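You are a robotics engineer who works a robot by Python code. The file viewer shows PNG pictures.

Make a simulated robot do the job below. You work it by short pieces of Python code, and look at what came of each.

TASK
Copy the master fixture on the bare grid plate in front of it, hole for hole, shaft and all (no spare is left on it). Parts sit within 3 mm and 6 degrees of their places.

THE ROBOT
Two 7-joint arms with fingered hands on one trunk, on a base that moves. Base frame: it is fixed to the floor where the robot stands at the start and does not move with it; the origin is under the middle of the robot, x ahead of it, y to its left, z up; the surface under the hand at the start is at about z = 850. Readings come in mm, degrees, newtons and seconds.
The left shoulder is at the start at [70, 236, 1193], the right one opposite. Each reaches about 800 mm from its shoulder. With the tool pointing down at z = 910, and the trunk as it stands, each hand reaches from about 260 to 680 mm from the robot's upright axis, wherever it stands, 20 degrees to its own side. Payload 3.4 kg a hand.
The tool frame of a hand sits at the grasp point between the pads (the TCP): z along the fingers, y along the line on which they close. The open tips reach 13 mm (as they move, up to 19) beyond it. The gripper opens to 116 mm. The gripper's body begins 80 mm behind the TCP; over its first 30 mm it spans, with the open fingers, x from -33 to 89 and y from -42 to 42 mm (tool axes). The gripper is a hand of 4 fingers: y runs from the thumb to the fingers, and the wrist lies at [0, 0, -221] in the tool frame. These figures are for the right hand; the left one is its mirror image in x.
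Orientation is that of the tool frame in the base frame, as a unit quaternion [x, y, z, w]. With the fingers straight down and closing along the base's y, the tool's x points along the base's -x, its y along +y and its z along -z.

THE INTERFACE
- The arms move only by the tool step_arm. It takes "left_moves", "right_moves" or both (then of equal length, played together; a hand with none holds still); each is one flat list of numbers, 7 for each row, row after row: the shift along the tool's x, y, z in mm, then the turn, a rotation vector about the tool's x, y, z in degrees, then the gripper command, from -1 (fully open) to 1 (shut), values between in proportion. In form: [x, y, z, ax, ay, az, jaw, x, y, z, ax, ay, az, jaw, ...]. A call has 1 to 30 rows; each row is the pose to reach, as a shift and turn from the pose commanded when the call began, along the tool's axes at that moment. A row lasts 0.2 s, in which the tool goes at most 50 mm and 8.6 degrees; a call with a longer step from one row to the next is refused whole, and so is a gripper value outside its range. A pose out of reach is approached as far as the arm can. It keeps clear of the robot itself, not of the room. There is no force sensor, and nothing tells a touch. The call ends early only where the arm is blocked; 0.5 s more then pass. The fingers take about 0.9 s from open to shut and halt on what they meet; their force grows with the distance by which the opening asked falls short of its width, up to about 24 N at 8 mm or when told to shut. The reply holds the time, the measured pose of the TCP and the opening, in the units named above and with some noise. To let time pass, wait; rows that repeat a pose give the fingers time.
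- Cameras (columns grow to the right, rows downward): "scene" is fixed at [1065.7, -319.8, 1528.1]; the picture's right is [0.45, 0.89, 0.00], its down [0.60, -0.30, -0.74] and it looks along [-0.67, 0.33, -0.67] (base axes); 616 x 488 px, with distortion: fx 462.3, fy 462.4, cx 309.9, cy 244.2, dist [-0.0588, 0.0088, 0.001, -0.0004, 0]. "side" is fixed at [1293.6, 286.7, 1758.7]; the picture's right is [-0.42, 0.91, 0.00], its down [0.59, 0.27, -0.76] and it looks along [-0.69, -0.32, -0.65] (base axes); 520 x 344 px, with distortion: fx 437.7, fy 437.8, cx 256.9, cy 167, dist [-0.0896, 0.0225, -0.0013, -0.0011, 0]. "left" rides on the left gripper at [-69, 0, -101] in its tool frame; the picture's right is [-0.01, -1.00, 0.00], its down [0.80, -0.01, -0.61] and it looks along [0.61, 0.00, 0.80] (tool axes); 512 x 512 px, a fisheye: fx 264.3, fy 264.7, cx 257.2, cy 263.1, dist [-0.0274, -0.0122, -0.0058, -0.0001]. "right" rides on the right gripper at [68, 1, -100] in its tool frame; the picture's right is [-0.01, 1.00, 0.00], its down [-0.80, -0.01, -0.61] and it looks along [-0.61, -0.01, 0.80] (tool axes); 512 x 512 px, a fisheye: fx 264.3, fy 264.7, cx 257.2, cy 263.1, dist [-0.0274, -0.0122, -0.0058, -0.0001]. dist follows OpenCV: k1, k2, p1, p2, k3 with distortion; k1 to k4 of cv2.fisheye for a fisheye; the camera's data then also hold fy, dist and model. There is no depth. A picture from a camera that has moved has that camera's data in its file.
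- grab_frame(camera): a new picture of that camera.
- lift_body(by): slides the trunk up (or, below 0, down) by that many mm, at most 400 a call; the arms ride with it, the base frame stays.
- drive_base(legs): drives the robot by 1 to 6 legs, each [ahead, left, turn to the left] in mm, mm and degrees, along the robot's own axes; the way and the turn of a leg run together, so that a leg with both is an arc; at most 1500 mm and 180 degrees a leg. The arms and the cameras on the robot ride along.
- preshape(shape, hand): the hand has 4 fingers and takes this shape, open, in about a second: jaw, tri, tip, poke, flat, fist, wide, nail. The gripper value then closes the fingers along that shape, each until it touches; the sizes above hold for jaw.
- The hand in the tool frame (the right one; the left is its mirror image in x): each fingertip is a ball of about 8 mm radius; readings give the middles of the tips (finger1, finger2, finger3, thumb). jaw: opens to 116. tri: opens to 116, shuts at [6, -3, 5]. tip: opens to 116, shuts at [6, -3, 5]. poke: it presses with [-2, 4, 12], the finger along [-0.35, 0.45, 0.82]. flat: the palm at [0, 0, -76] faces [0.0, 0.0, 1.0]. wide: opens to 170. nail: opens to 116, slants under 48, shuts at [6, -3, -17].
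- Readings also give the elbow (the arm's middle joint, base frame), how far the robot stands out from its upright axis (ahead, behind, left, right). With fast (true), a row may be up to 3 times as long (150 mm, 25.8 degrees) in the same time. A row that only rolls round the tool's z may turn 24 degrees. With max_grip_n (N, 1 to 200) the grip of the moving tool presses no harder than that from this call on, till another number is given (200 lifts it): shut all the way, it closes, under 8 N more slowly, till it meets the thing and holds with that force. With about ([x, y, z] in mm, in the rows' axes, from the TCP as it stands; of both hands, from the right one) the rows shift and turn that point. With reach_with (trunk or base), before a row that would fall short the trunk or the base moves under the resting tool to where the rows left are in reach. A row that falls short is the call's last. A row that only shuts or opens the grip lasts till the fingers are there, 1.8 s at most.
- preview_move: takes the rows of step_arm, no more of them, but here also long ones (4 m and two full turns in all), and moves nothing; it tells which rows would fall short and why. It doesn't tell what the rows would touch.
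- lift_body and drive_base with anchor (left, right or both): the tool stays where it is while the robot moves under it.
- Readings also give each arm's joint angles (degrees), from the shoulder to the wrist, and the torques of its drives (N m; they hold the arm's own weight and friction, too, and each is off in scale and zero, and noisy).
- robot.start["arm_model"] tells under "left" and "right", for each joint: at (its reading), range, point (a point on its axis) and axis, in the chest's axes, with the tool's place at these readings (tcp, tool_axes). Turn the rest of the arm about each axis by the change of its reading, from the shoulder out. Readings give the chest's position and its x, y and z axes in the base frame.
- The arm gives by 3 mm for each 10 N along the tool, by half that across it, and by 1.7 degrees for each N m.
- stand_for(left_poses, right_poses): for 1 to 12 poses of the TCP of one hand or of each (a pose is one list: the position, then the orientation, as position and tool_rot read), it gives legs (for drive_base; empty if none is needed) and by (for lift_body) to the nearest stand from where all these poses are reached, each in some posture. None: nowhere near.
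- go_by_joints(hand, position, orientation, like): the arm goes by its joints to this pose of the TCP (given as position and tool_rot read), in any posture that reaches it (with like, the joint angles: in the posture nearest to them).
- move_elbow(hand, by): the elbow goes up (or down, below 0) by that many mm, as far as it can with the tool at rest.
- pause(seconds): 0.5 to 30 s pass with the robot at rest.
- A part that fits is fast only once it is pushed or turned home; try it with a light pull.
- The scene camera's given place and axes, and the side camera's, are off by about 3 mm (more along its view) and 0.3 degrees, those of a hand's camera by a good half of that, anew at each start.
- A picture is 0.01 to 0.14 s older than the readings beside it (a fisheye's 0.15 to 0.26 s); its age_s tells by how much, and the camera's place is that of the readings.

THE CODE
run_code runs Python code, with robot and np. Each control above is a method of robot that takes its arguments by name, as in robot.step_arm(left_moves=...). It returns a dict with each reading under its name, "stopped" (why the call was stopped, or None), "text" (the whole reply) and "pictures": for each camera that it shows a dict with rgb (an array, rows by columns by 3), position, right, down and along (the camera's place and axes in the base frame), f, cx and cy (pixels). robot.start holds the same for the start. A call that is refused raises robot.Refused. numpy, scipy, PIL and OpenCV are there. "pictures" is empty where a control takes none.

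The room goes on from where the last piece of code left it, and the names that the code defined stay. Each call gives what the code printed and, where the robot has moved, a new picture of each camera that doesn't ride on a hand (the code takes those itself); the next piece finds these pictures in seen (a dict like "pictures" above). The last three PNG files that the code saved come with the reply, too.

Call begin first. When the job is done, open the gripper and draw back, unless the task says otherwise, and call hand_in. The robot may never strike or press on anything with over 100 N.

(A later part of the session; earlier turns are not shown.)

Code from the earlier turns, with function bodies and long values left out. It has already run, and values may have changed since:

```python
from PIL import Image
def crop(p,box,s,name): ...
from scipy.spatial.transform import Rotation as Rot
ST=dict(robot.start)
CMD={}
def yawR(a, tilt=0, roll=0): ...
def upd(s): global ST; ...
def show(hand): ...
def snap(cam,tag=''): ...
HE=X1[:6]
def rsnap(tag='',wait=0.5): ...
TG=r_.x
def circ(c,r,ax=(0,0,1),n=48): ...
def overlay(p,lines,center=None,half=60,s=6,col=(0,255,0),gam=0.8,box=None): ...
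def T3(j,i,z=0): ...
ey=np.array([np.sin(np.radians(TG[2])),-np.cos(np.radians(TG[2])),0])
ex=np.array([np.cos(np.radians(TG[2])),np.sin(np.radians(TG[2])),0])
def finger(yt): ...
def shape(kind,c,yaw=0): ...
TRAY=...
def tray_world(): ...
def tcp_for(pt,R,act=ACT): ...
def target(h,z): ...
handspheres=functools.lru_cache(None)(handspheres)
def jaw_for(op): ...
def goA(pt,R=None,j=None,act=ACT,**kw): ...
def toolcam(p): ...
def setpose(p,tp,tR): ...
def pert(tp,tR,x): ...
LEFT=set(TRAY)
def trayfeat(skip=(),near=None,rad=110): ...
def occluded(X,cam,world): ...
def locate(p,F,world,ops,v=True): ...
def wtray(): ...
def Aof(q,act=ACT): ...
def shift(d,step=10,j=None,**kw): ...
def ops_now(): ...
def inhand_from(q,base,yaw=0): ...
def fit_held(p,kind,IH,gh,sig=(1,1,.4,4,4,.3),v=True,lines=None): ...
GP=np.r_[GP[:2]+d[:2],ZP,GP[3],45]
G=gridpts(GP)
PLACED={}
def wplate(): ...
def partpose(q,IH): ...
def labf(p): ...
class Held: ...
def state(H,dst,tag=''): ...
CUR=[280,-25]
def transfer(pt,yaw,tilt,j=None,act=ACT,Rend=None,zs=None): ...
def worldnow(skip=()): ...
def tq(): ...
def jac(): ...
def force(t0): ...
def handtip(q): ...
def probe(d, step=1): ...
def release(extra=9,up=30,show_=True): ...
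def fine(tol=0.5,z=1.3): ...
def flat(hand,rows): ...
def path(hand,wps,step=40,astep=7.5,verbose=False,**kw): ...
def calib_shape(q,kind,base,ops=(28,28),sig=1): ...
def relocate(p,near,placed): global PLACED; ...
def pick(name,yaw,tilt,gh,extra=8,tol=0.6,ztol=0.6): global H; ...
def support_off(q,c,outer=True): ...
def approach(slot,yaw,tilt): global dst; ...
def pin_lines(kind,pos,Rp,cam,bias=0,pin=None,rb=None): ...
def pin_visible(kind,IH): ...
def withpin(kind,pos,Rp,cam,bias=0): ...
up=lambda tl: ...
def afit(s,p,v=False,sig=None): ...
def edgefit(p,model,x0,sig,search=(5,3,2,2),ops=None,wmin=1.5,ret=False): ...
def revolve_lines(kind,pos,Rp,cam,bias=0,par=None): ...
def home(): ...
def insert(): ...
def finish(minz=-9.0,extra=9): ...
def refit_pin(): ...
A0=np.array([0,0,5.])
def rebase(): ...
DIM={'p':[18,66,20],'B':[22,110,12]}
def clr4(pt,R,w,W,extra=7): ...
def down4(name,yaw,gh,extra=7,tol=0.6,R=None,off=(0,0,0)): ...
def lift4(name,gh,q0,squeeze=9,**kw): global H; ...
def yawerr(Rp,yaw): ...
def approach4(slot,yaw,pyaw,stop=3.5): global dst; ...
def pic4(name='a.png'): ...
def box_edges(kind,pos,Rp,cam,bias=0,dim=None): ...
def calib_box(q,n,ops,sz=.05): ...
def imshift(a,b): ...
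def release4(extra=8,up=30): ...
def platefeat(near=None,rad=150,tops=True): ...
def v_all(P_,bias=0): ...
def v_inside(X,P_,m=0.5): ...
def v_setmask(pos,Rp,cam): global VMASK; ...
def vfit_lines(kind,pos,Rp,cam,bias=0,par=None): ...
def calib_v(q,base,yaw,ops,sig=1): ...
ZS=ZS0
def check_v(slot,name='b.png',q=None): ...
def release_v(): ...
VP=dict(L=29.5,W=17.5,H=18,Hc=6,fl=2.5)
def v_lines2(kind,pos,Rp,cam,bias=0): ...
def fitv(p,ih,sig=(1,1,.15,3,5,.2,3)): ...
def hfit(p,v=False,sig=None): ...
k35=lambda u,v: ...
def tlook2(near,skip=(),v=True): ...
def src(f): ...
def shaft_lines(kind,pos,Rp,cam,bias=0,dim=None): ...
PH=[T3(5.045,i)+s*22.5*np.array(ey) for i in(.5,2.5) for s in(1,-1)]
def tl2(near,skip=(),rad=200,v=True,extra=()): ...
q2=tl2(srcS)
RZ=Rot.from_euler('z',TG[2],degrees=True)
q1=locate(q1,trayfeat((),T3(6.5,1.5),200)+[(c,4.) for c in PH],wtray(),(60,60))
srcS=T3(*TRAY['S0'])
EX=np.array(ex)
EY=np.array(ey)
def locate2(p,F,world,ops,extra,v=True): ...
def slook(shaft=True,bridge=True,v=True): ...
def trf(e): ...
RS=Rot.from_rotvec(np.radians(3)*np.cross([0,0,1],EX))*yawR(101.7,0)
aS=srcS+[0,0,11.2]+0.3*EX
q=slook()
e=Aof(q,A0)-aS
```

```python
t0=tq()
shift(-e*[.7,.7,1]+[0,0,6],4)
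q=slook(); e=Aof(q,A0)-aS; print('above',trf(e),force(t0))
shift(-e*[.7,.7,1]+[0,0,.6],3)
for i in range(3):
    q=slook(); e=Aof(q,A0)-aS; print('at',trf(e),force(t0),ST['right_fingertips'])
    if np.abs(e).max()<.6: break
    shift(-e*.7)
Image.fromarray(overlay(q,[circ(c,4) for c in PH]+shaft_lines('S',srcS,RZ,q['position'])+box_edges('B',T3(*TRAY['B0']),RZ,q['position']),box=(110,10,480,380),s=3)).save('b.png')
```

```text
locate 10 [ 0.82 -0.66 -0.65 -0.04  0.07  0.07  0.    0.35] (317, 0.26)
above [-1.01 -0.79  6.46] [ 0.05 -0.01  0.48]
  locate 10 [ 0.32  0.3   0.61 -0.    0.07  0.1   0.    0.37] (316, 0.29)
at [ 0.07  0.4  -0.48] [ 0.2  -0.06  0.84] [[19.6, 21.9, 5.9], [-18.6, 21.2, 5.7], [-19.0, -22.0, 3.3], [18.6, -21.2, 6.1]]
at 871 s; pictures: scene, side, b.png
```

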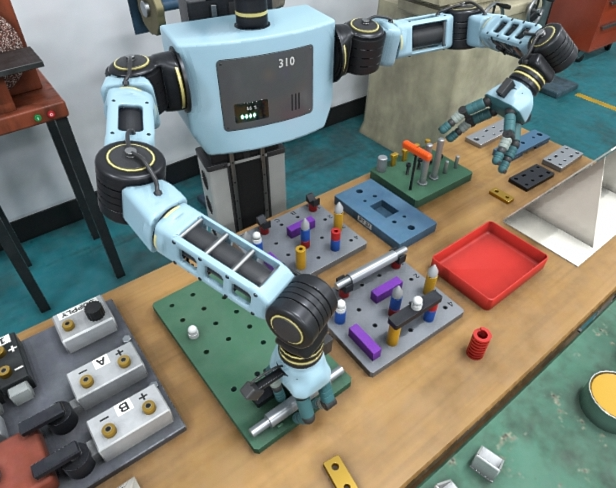

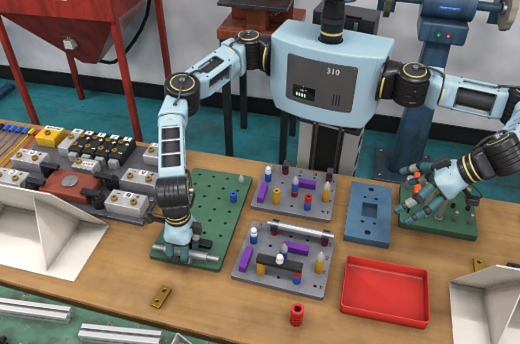

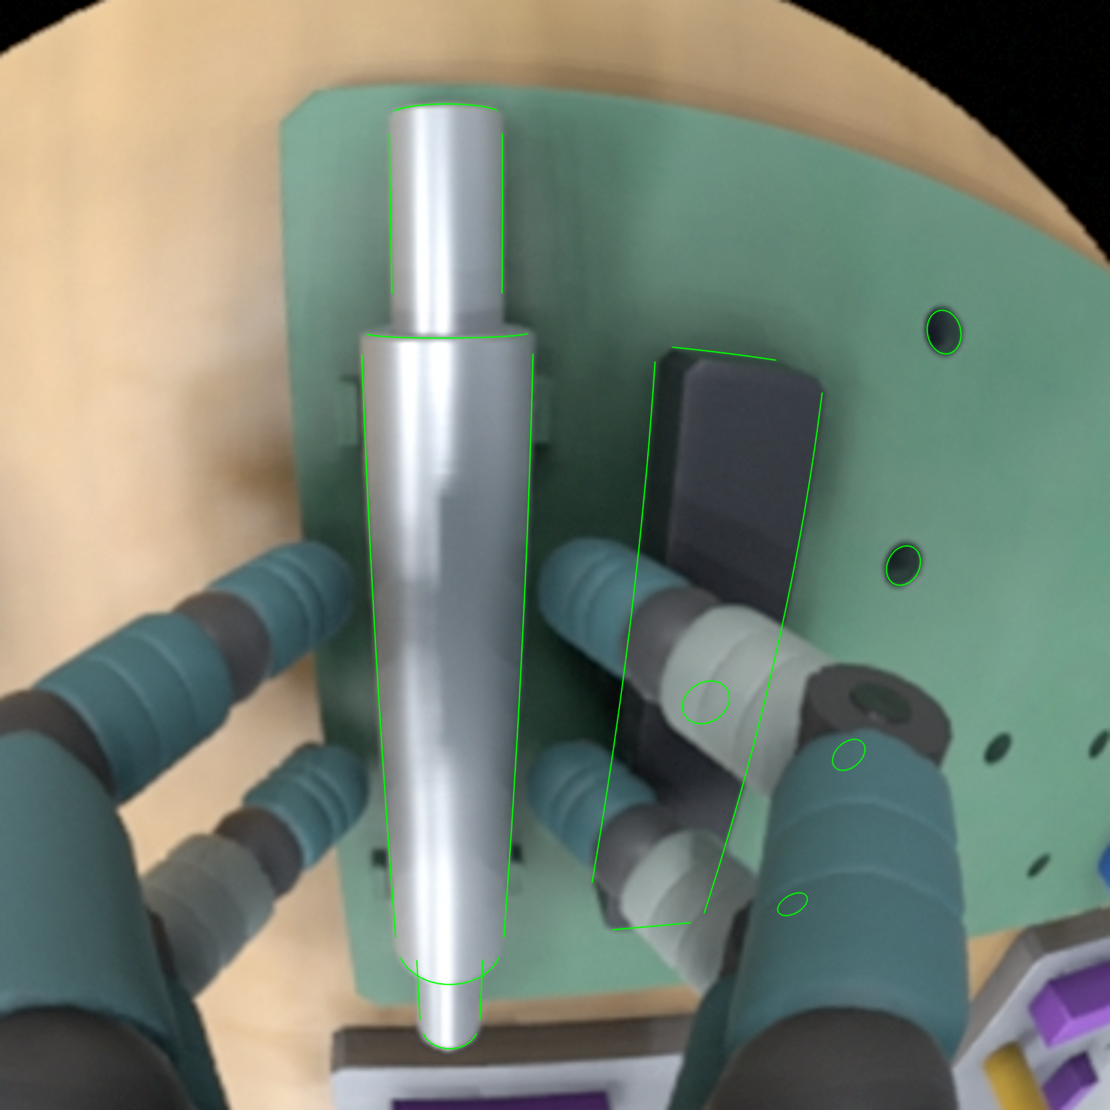

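```python
path('right',[(None,None,jaw_for(22-10))]*2)
qg=slook(); print('gripped',trf(Aof(qg,A0)-aS),ST['right_fingertips'],ST['right_opening'])
H=Held('S',inhand_from(qg,srcS,TG[2]),11,lines=shaft_lines,sig=(1.5,1.5,1.5,1.5,.05,.3,1.5)); H.name='S0'; H.qg=qg; H.rs=0.3
ih=fit_held(qg,'S',H.IH0,11,sig=H.sig,lines=shaft_lines)
t0=tq(); shift([0,0,5],2); print('force',force(t0)); p=rsnap('held'); ih=fit_held(p,'S',H.IH0,11,sig=H.sig,lines=shaft_lines)
shift([0,0,12],4); print('force',force(t0)); p=rsnap('held'); ih=fit_held(p,'S',H.IH0,11,sig=H.sig,lines=shaft_lines); print(ST['right_fingertips'])
Image.fromarray(np.hstack([overlay(toolcam(x_),shaft_lines('S',*H.IH0,HE[:3]),box=(190,20,330,380),s=3.5) for x_ in(qg,p)])).save('c.png')
```

```text
locate 10 [-0.93 -1.21 -1.24  0.06  0.05 -0.04  0.   -0.07] (256, 0.39)
gripped [-0.92  0.28 -1.33] [[19.4, 15.1, 3.8], [-18.8, 15.5, 3.7], [-19.1, -20.4, 3.8], [18.2, -18.9, 5.2]] 21.1
  held [ 0.03  0.31 -0.73  0.24 -0.    0.18 -0.08] (147, 0.18)
force [-2.74 -0.91 -7.9 ]
  held [ 0.99  0.28 -1.42  0.17  0.    0.18 -0.21] (144, 0.17)
force [-3.07 -0.39 -9.53]
  held [ 0.9   0.31 -1.4  -0.18  0.    0.23 -0.1 ] (144, 0.17)
[[18.9, 13.9, 2.3], [-19.2, 13.9, 2.7], [-19.2, -16.6, 3.5], [17.9, -17.5, 3.4]]
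at 876 s; pictures: scene, side, c.png
```

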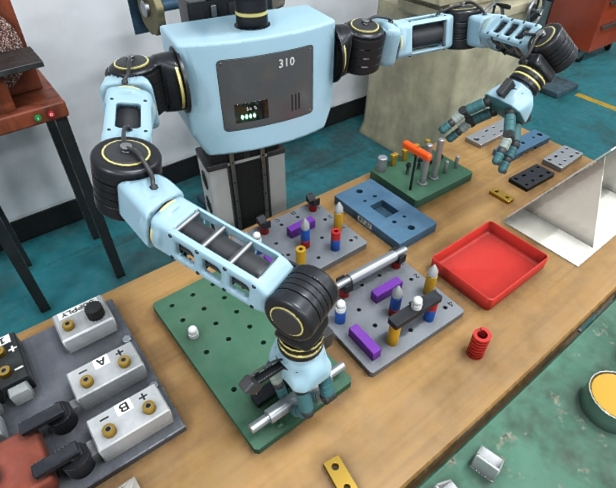

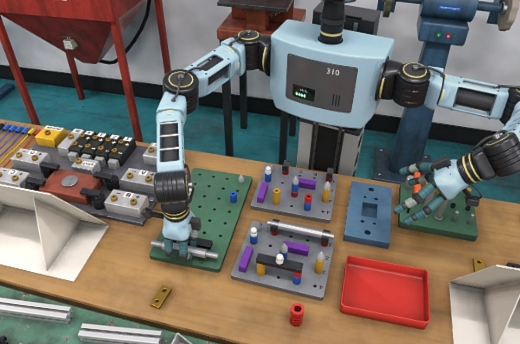

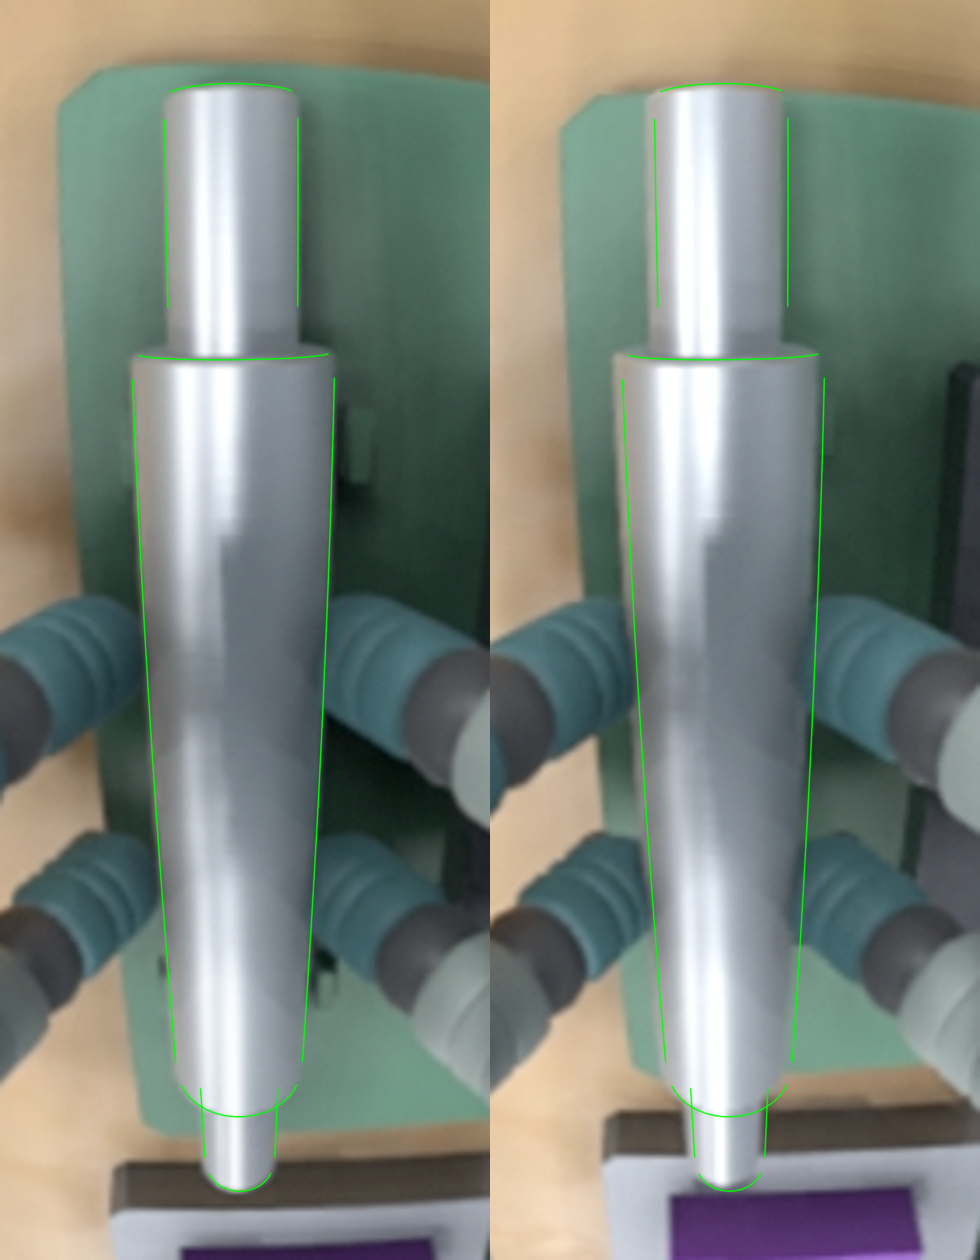

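```python
for i in range(3):
    p=rsnap('held',1.5); ih=fit_held(p,'S',H.IH0,11,sig=(1.5,1.5,4,1.5,.05,.15,1.5),lines=shaft_lines); print(ST['right_fingertips'],ST['right_opening'])
q=slook(shaft=False); print(trf(Aof(q,A0)-aS), trf(partpose(q,ih)[0]-srcS))
print(H.IH0[0],ih[0])
Image.fromarray(np.hstack([overlay(toolcam(x_),[],box=(180,150,340,310),s=4.5) for x_ in(qg,p)])).save('c.png')
ps=snap('scene'); crop(ps,(230,350,370,450),8,'a.png')
```

```text
held [ 0.89  0.33 -1.47 -0.13  0.    0.22 -0.11] (140, 0.15)
[[18.9, 13.9, 2.3], [-19.2, 13.9, 2.7], [-19.2, -16.6, 3.5], [17.9, -17.5, 3.4]] 20.8
  held [ 0.98  0.36 -1.59  0.1  -0.    0.22 -0.01] (142, 0.16)
[[18.9, 13.9, 2.3], [-19.2, 13.9, 2.7], [-19.2, -16.6, 3.5], [17.9, -17.5, 3.4]] 20.2
  held [ 0.97  0.36 -1.58  0.09 -0.    0.22 -0.  ] (144, 0.18)
[[18.9, 13.9, 2.3], [-19.2, 13.9, 2.7], [-19.2, -16.6, 3.5], [17.9, -17.5, 3.4]] 20.2
  locate 10 [-0.79 -1.42  0.44 -0.02 -0.01 -0.01  0.    0.35] (157, 0.22)
[ 1.27  0.97 16.95] [ 3.04  0.35 16.67]
[-0.29 -1.04 14.83] [-0.67 -2.08 16.37]
at 881 s; pictures: scene, side, c.png, a.png
```

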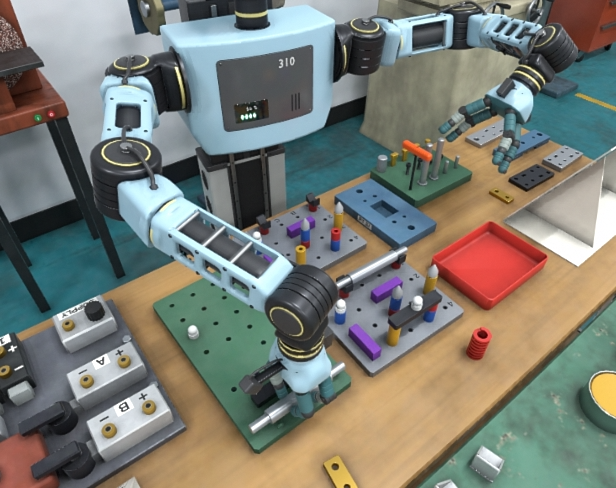

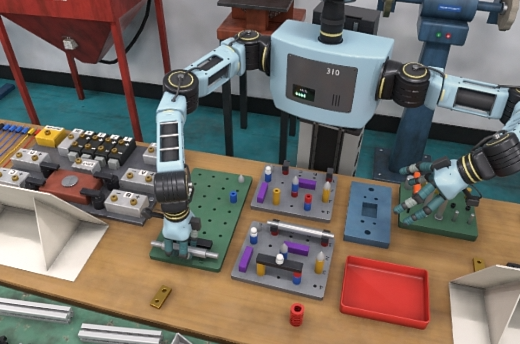

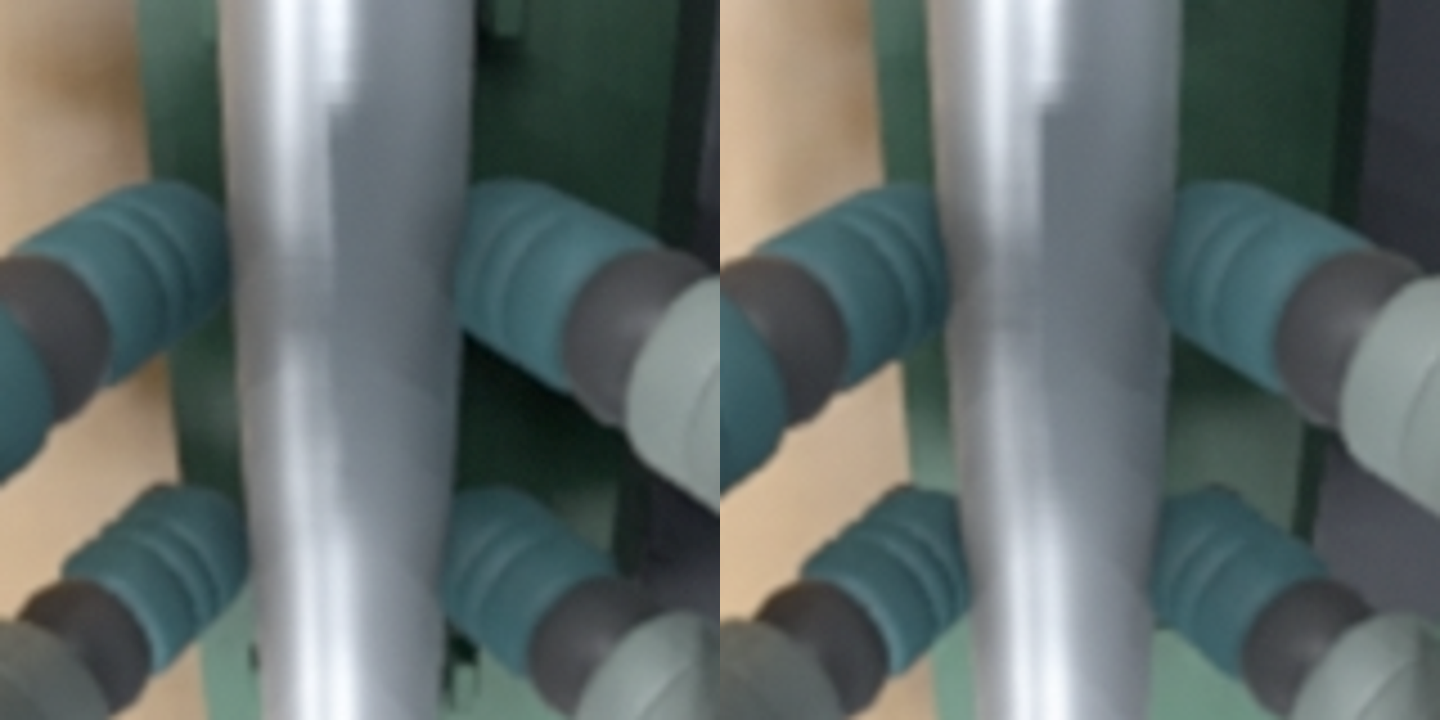

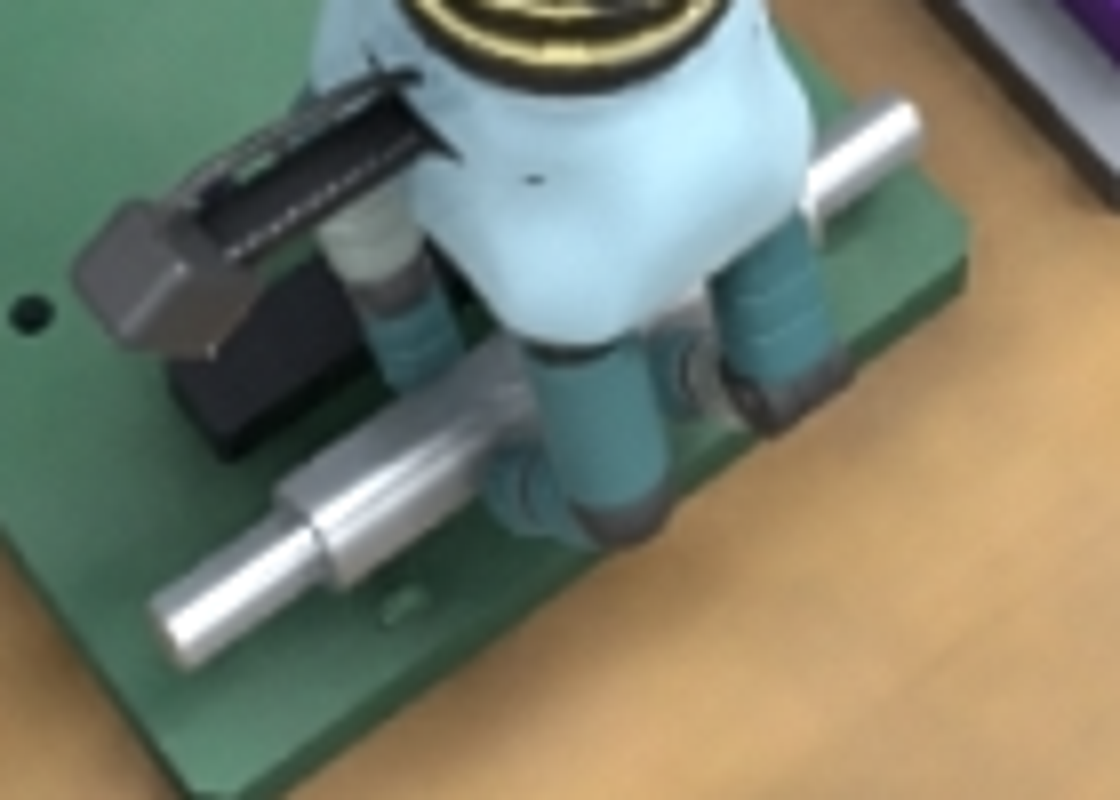

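```python
H.IH=ih; H.anchor=ih; IHS=ih; LEFT.discard('S0')
shift([0,0,30],10)
p0,R_=CMD['right']
path('right',[(np.r_[p0[:2],ZS+5],None,None,25),(np.array([590,-120,ZS+5]),None,None,25)])
upd(robot.drive_base(legs=[[-130,0,0]])); rebase(); BX=10
print(ST['chest position'],ST['right_position'],ST['right_opening'],ST['right_elbow'],ST['right_joint angles'])
p=rsnap('held'); ih=fit_held(p,'S',IHS,11,sig=(1.5,1.5,2,1.5,.05,.15,1.5),lines=shaft_lines)
Image.fromarray(overlay(toolcam(p),shaft_lines('S',*IHS,HE[:3]),box=(0,0,512,400),s=2.5)).save('c.png')
print(target('AD1',28),G['A1'],G['D1'],PLACED['A1v'],PLACED['D1v']); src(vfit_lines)
```

```text
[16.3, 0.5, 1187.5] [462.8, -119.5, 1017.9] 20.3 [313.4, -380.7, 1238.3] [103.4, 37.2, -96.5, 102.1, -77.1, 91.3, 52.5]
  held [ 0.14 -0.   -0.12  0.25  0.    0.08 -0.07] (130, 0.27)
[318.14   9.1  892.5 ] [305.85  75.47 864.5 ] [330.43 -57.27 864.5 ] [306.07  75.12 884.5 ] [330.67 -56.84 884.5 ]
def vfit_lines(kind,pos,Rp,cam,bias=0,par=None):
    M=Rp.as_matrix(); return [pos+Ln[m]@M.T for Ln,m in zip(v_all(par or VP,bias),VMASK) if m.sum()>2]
at 888 s; pictures: scene, side, c.png
```

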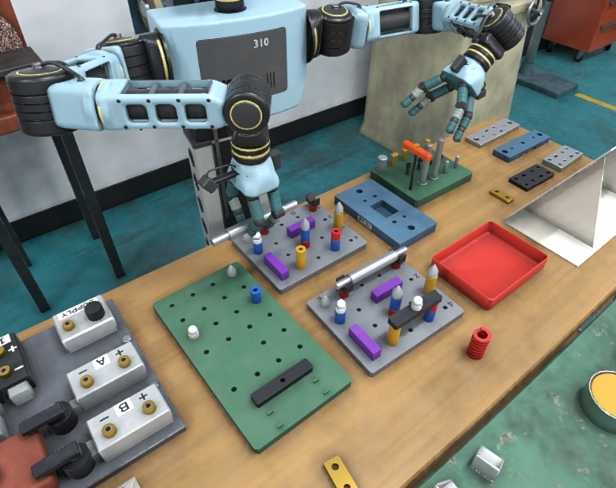

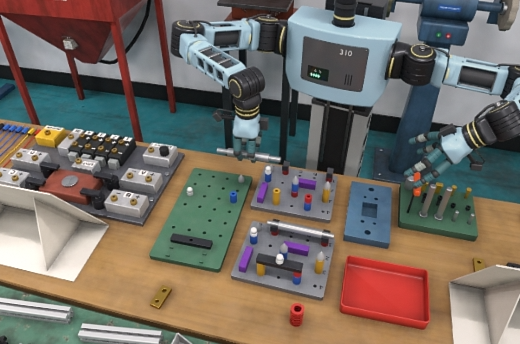

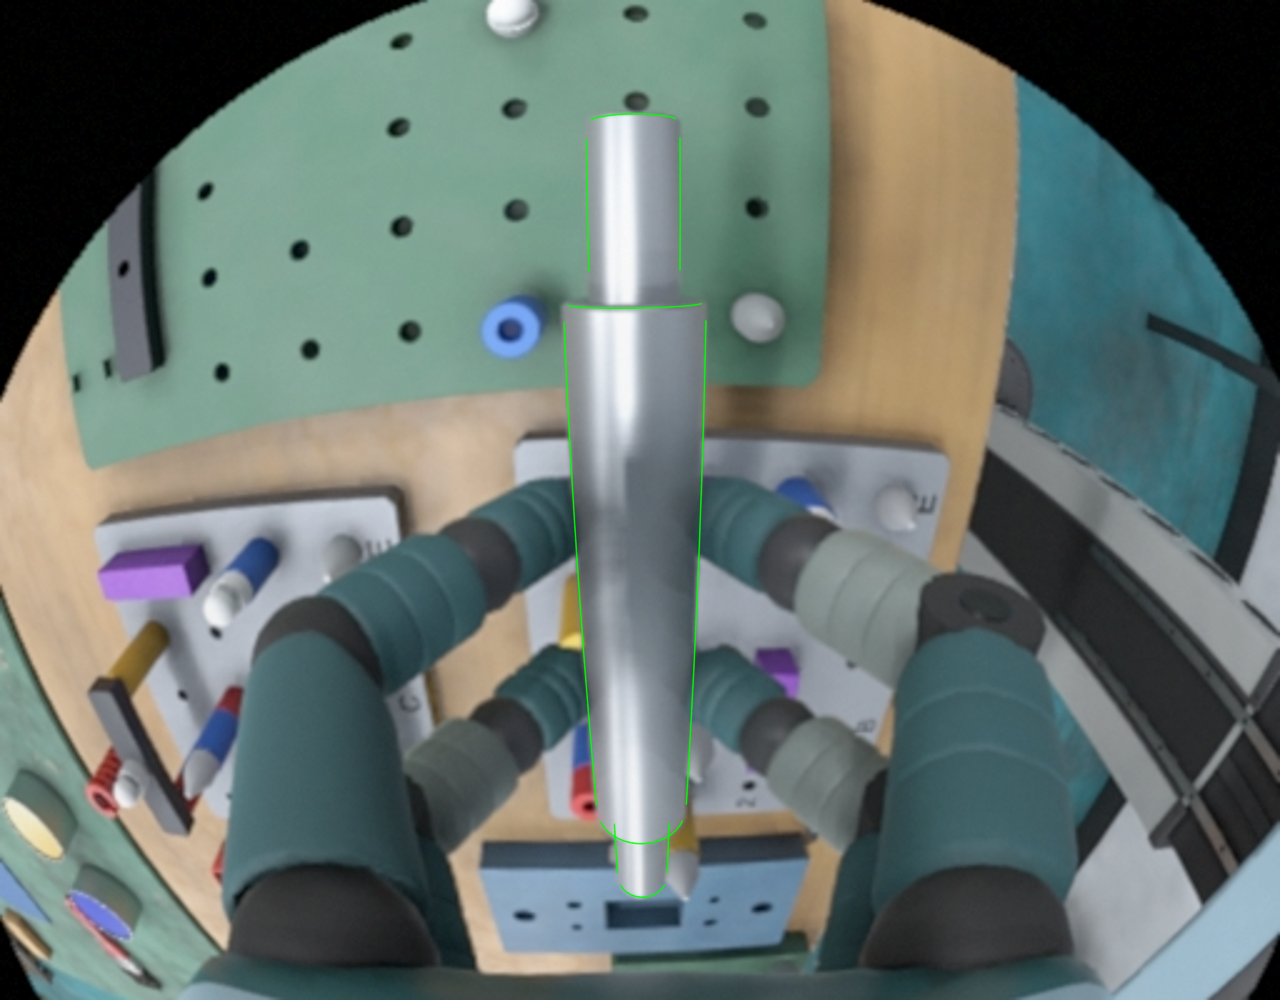

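```python
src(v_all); print(VP)
s=upd(robot.move_elbow(hand='right',by=-70)); rebase(); print(ST['right_elbow'],ST['right_joint angles'])
dst=target('AD1',25.3); H.slot='AD1S'; H.pyaw=GP[3]
# shaft level and along row 1, keep the hand's small roll
def level(R,IH):
    ax=(R*IH[1]).apply([0,1,0]); want=Rot.from_euler('z',GP[3],degrees=True).apply([0,1,0]); want*=np.sign(want@ax)
    return Rot.from_rotvec(np.cross(ax,want))*R
Rpl=level(yawR(100.5,0),IHS); print(np.degrees((Rpl*yawR(100.5,0).inv()).as_rotvec()))
print(clr4(dst+[0,0,11],Rpl,22,worldnow(['A1v','D1v'])))
axt=IHS[0]+IHS[1].apply([0,0,11])  # axis centre in the tool
CUR[:]=[101.7,0]
transfer(dst+[0,0,11+28]+Rpl.apply(np.array(A0)-axt),100.5,0,act=A0,Rend=Rpl)
show('right')
GX=Rot.from_euler('z',GP[3],degrees=True).apply([1,0,0]); GY=Rot.from_euler('z',GP[3],degrees=True).apply([0,1,0])
def pgf(e): return np.array([e@GX,e@GY,e[2]])
def sstate(fit=True):
    p=rsnap('plate'); W=wplate(); tp,tR=p['meas']
    W['held']=shape('S',tp+tR.apply(H.IH[0]),GP[3])
    q=locate(p,platefeat(dst,190),W,ops_now(),True); H.q=q
    ih=fit_held(q,'S',H.anchor,11,sig=(1,1,.7,.5,.05,.1,.5),lines=shaft_lines)
    if fit: H.IH=ih
    b,Rp=partpose(q,H.IH); c=b+Rp.apply([0,0,11])-dst-[0,0,11]; ax=Rp.apply([0,1,0]); ax*=np.sign(ax@GY); H.c=c; H.axv=ax
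    print('centre',pgf(c),'A end',pgf(c+67.5*(ax-GY)),'D end',pgf(c-67.5*(ax-GY)))
    return q
def spic(q,name='a.png'):
    b,Rp=partpose(q,H.IH); Rz=Rot.from_euler('z',GP[3],degrees=True)
    L=shaft_lines('S',b,Rp,q['position'])+[(PLACED[s_]+Rz.apply(Ln),(255,0,0)) for s_ in('A1v','D1v') for Ln in v_all(VP,0)]+[(circ(c,r),(255,255,0)) for c,r in platefeat(dst,190)]
    Image.fromarray(overlay(q,L,box=(110,10,410,380),s=3.3,gam=.65)).save(name)
q=sstate(); spic(q)
```

```text
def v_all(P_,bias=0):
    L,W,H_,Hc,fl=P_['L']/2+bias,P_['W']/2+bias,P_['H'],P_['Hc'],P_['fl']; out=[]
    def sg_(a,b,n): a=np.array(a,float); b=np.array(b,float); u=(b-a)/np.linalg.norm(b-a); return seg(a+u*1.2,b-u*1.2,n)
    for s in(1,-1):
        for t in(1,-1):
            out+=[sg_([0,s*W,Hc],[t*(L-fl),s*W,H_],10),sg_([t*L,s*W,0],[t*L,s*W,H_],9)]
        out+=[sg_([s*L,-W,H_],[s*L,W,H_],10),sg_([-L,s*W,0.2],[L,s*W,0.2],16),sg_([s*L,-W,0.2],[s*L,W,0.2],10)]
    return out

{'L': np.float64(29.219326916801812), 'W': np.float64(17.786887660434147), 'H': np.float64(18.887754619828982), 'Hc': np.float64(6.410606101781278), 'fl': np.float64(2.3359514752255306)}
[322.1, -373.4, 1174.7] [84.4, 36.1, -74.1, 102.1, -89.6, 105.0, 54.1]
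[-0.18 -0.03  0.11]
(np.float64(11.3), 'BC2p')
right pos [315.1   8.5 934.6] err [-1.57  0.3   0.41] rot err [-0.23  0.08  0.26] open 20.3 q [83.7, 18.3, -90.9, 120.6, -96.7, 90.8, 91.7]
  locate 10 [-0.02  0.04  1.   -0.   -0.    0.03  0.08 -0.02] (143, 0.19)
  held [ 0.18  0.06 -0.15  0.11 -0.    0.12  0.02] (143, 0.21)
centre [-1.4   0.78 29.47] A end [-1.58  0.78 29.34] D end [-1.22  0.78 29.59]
at 892 s; pictures: scene, side, a.png
```

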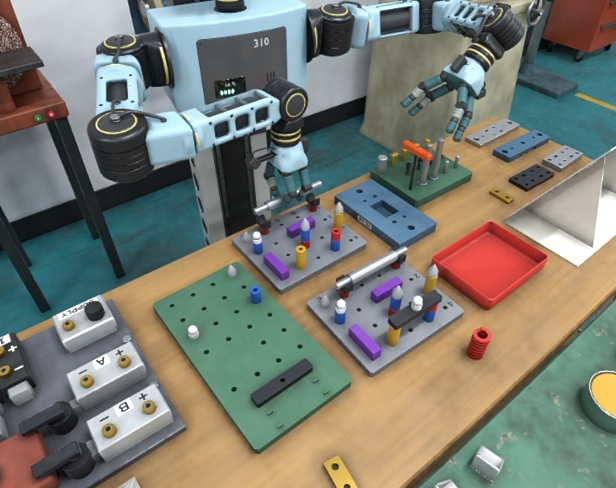

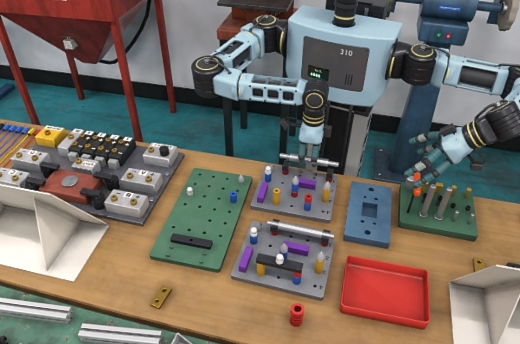

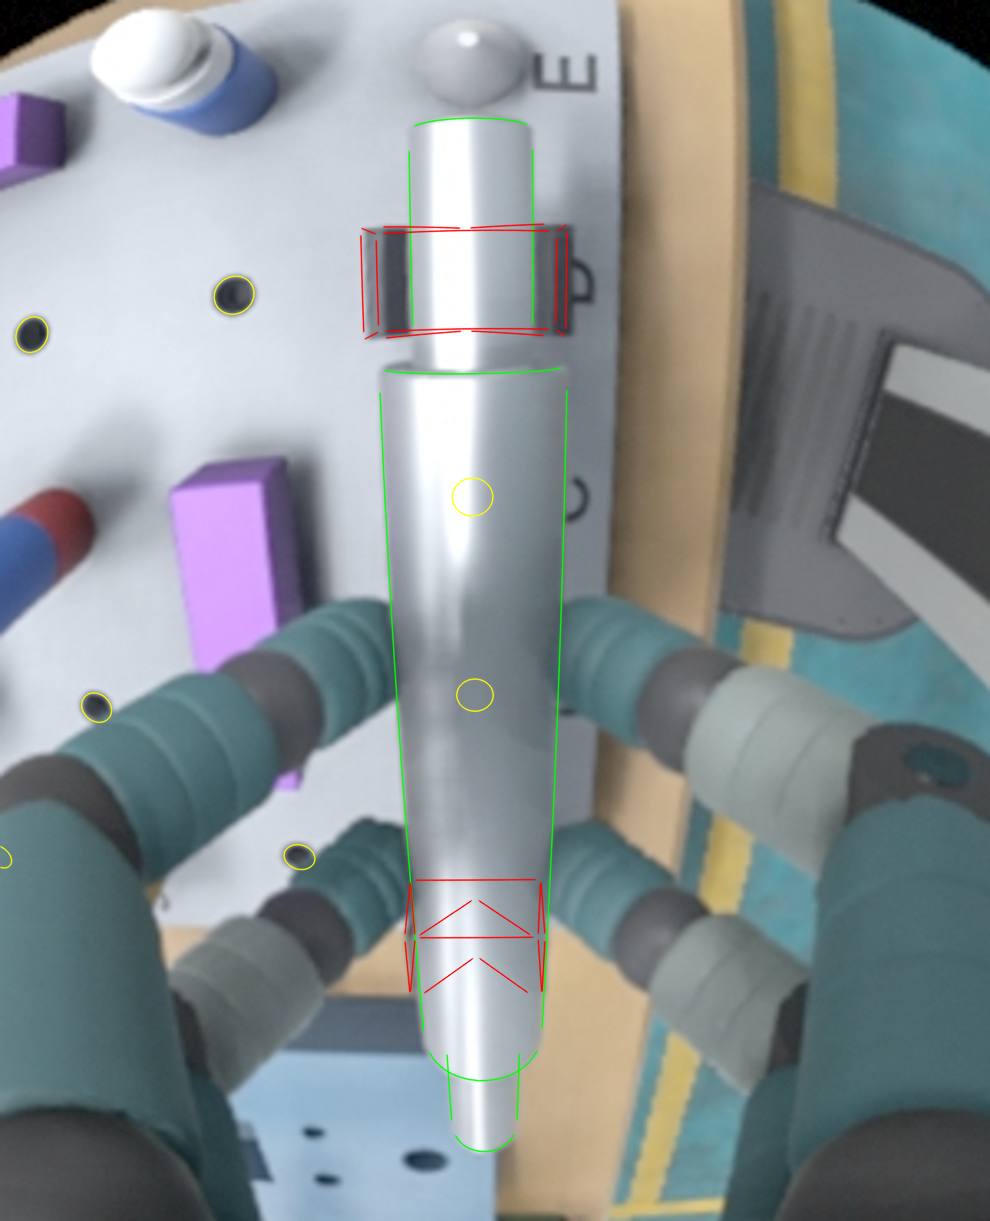

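```python
def scorr(z,g=.8,step=5):
    p0,R_=CMD['right']; axt=H.IH[0]+H.IH[1].apply([0,0,11]); c0=p0+R_.apply(axt)
    R1=Rot.from_rotvec(g*np.cross(H.axv,GY))*R_
    path('right',[(c0+np.r_[-g*H.c[:2],z-H.c[2]]-R1.apply(axt),R1,None)],step=step)
scorr(15); q=sstate(); scorr(8.5,.7,3); q=sstate()
for i in range(3):
    if abs(H.c@GY)<.35 and abs(H.c@GX)<.8: break
    scorr(8.5,.6); q=sstate()
spic(q)
```

```text
locate 10 [-0.72 -0.57  1.04 -0.   -0.01 -0.01  0.07  0.05] (101, 0.16)
  held [ 0.19  0.1  -0.1   0.12 -0.    0.15  0.02] (140, 0.25)
centre [ 0.1  -0.38 13.95] A end [-0.22 -0.38 13.85] D end [ 0.42 -0.38 14.06]
  locate 10 [ 1.23 -0.48  1.17 -0.01 -0.02  0.02  0.07  0.09] (101, 0.17)
  held [ 0.14  0.1  -0.02  0.13 -0.    0.14  0.05] (141, 0.26)
centre [1.21 0.01 8.47] A end [1.38 0.01 8.63] D end [1.03 0.01 8.31]
  locate 10 [ 0.11  0.76  0.28 -0.02 -0.02  0.04  0.11  0.05] (101, 0.23)
  held [ 0.19  0.2   0.04 -0.01  0.    0.14  0.  ] (137, 0.28)
centre [-0.44 -0.64  8.74] A end [-0.23 -0.64  8.83] D end [-0.66 -0.64  8.65]
  locate 10 [ 0.51 -0.94  1.85 -0.01 -0.02  0.02  0.07  0.04] (101, 0.19)
  held [ 0.18  0.28  0.1  -0.09 -0.    0.15  0.02] (137, 0.29)
centre [-0.09  0.8   8.38] A end [0.13 0.8  8.37] D end [-0.31  0.8   8.38]
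  locate 10 [ 1.25 -0.02  0.63 -0.02 -0.02  0.03  0.07  0.06] (101, 0.22)
  held [ 0.19  0.11 -0.02  0.05 -0.    0.15  0.02] (137, 0.28)
centre [ 0.09 -0.2   8.43] A end [-0.27 -0.2   8.5 ] D end [ 0.46 -0.19  8.35]
at 898 s; pictures: scene, side, a.png
```

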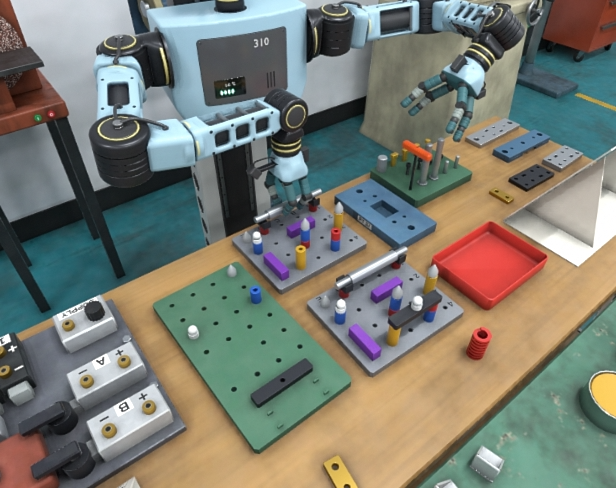

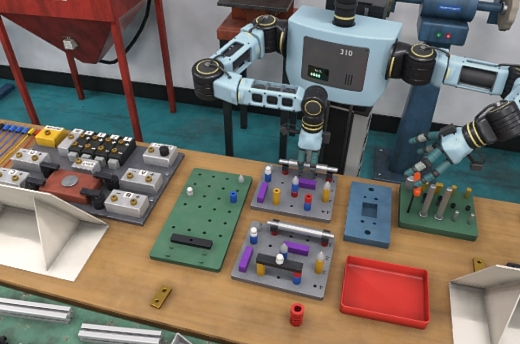

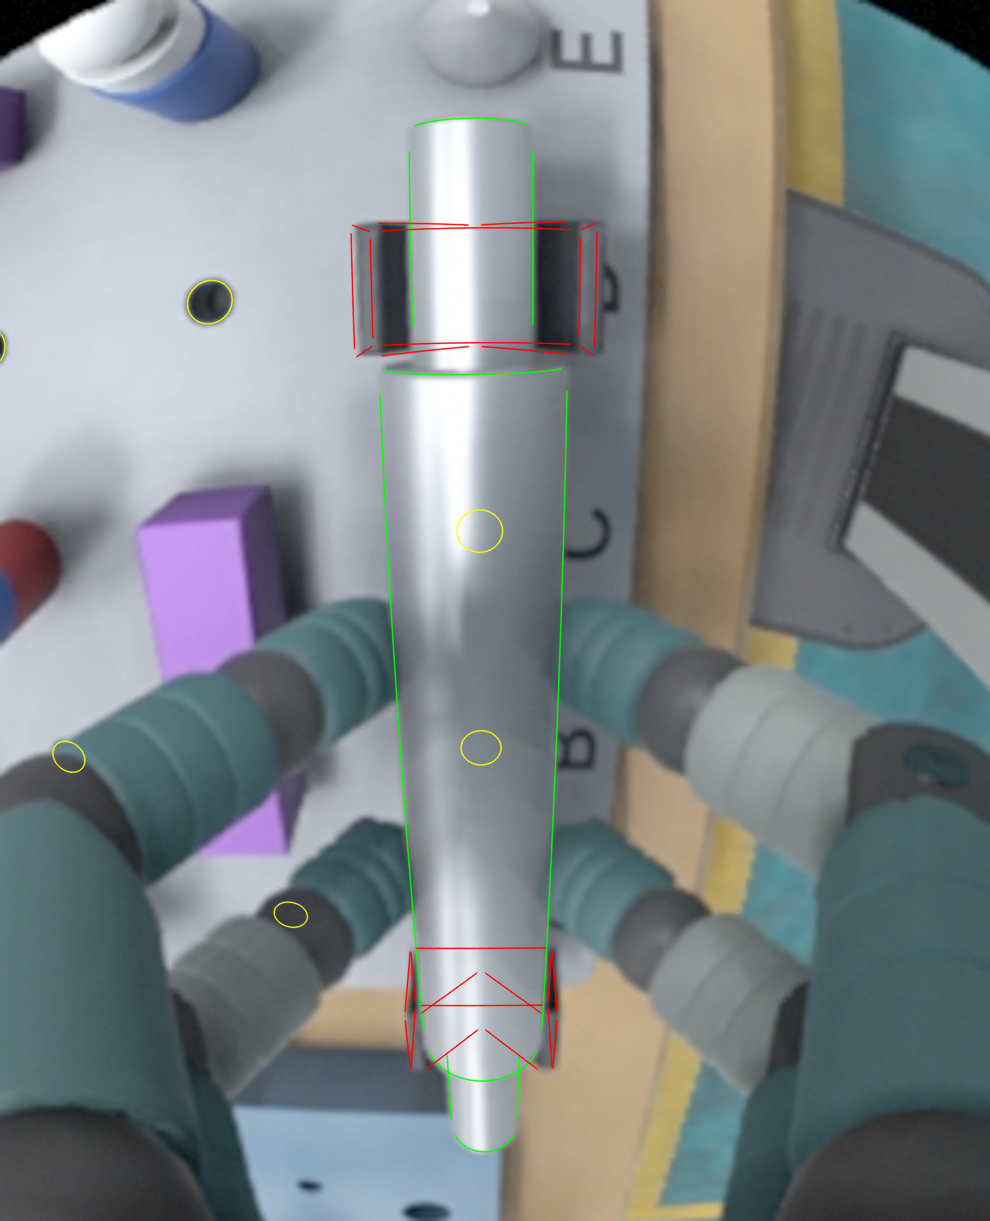

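```python
H.anchor=H.IH; IHF=H.IH
t0=tq()
def sprobe(d,lat=(0,0,0)):
    shift(np.array([0,0,-d])+lat,2); p=rsnap('plate'); W=wplate(); tp,tR=p['meas']; W['held']=shape('S',tp+tR.apply(IHF[0]),GP[3])
    q=locate(p,platefeat(dst,190),W,ops_now(),False); H.q=q
    ih=fit_held(q,'S',IHF,11,sig=(1,1,2,2,.05,.1,1),lines=shaft_lines)
    b,Rp=partpose(q,IHF); b2,Rp2=partpose(q,ih); print('hand',pgf(b+Rp.apply([0,0,11])-dst-[0,0,11]),'shaft',pgf(b2+Rp2.apply([0,0,11])-dst-[0,0,11]),'F',force(t0)); return q
q=sprobe(2,-.2*GY); t0=tq(); q=sprobe(2); q=sprobe(2)
spic(q)
```

```text
held [ 0.01  0.06 -0.11  0.07  0.    0.16 -0.01] (133, 0.29)
hand [-0.07 -0.62  6.33] shaft [-0.05 -0.55  6.22] F [0.07 0.13 0.11]
  held [ 0.22  0.27  0.17 -0.14  0.    0.14  0.3 ] (137, 0.29)
hand [ 0.06 -0.74  3.83] shaft [ 0.27 -0.47  4.01] F [ 0.15  0.05 -0.34]
  held [ 0.21  0.34  0.25 -0.22  0.    0.14  0.31] (135, 0.29)
hand [-0.26 -0.71  3.18] shaft [-0.06 -0.37  3.44] F [-0.12 -0.01  0.26]
at 902 s; pictures: scene, side, a.png
```

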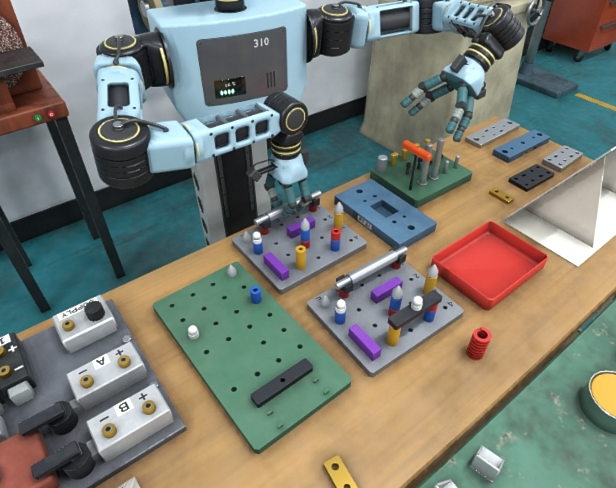

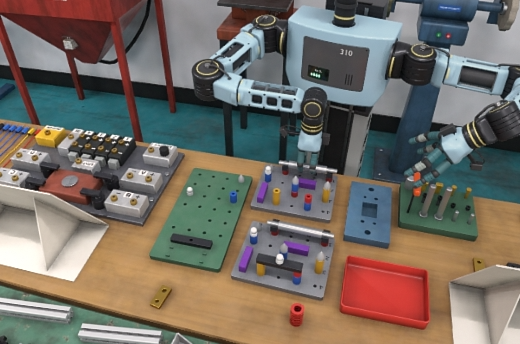

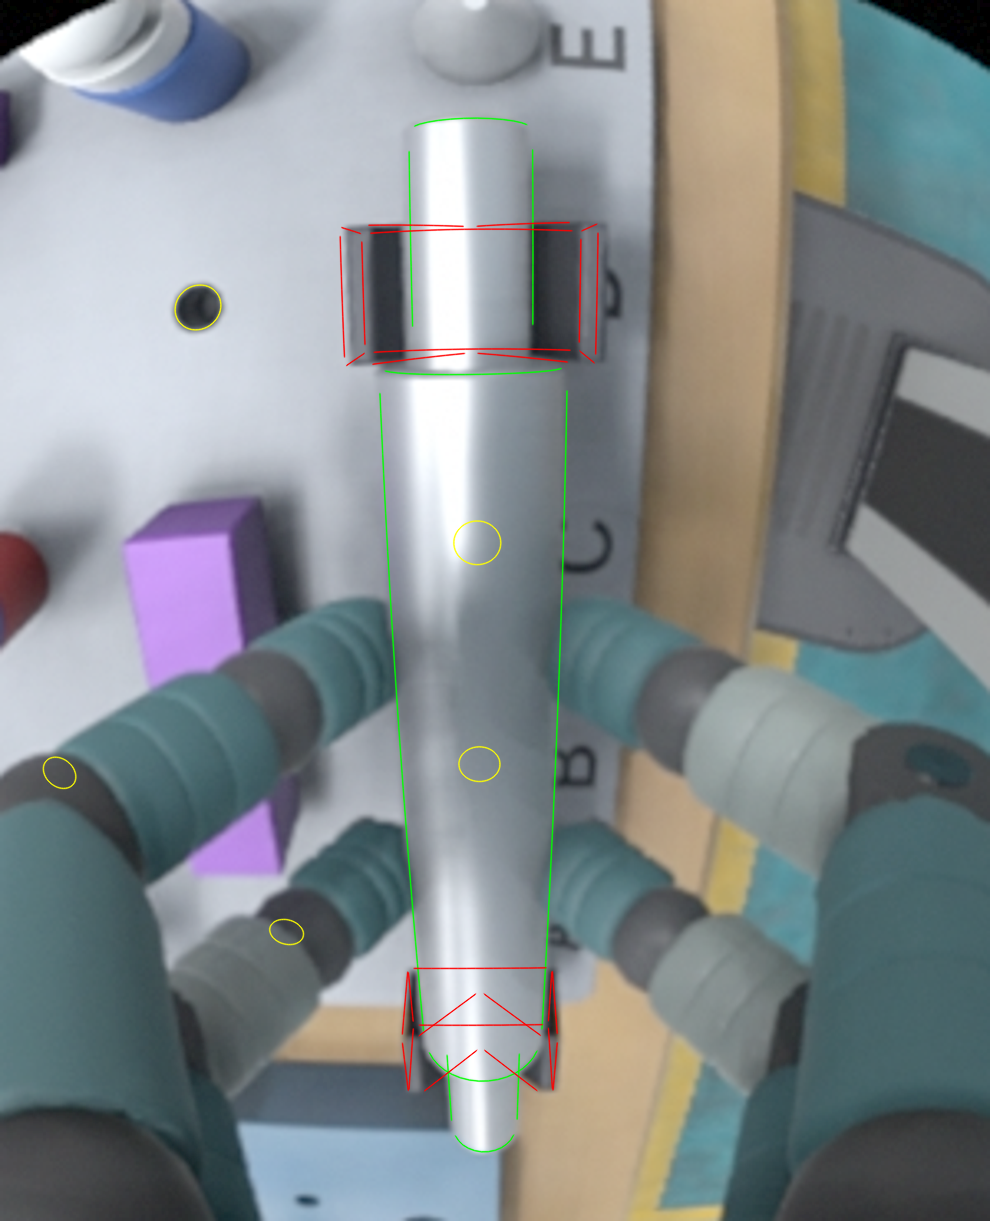

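```python
q=sprobe(2); q=sprobe(1.5)
spic(q); print(ST['right_fingertips'])
```

```text
held [ 0.22  0.32  0.32 -0.25  0.    0.12  0.31] (136, 0.27)
hand [-0.09 -0.31  0.96] shaft [0.11 0.02 1.29] F [ 0.18  0.03 -0.39]
  held [ 0.24  0.3   0.17 -0.04  0.    0.13  0.23] (133, 0.29)
hand [-0.76 -0.6  -0.16] shaft [-0.53 -0.3   0.02] F [0.29 0.38 0.75]
[[18.9, 13.9, 2.3], [-19.2, 13.9, 2.7], [-19.2, -16.6, 3.5], [18.5, -17.6, 4.1]]
at 904 s; pictures: scene, side, a.png
```

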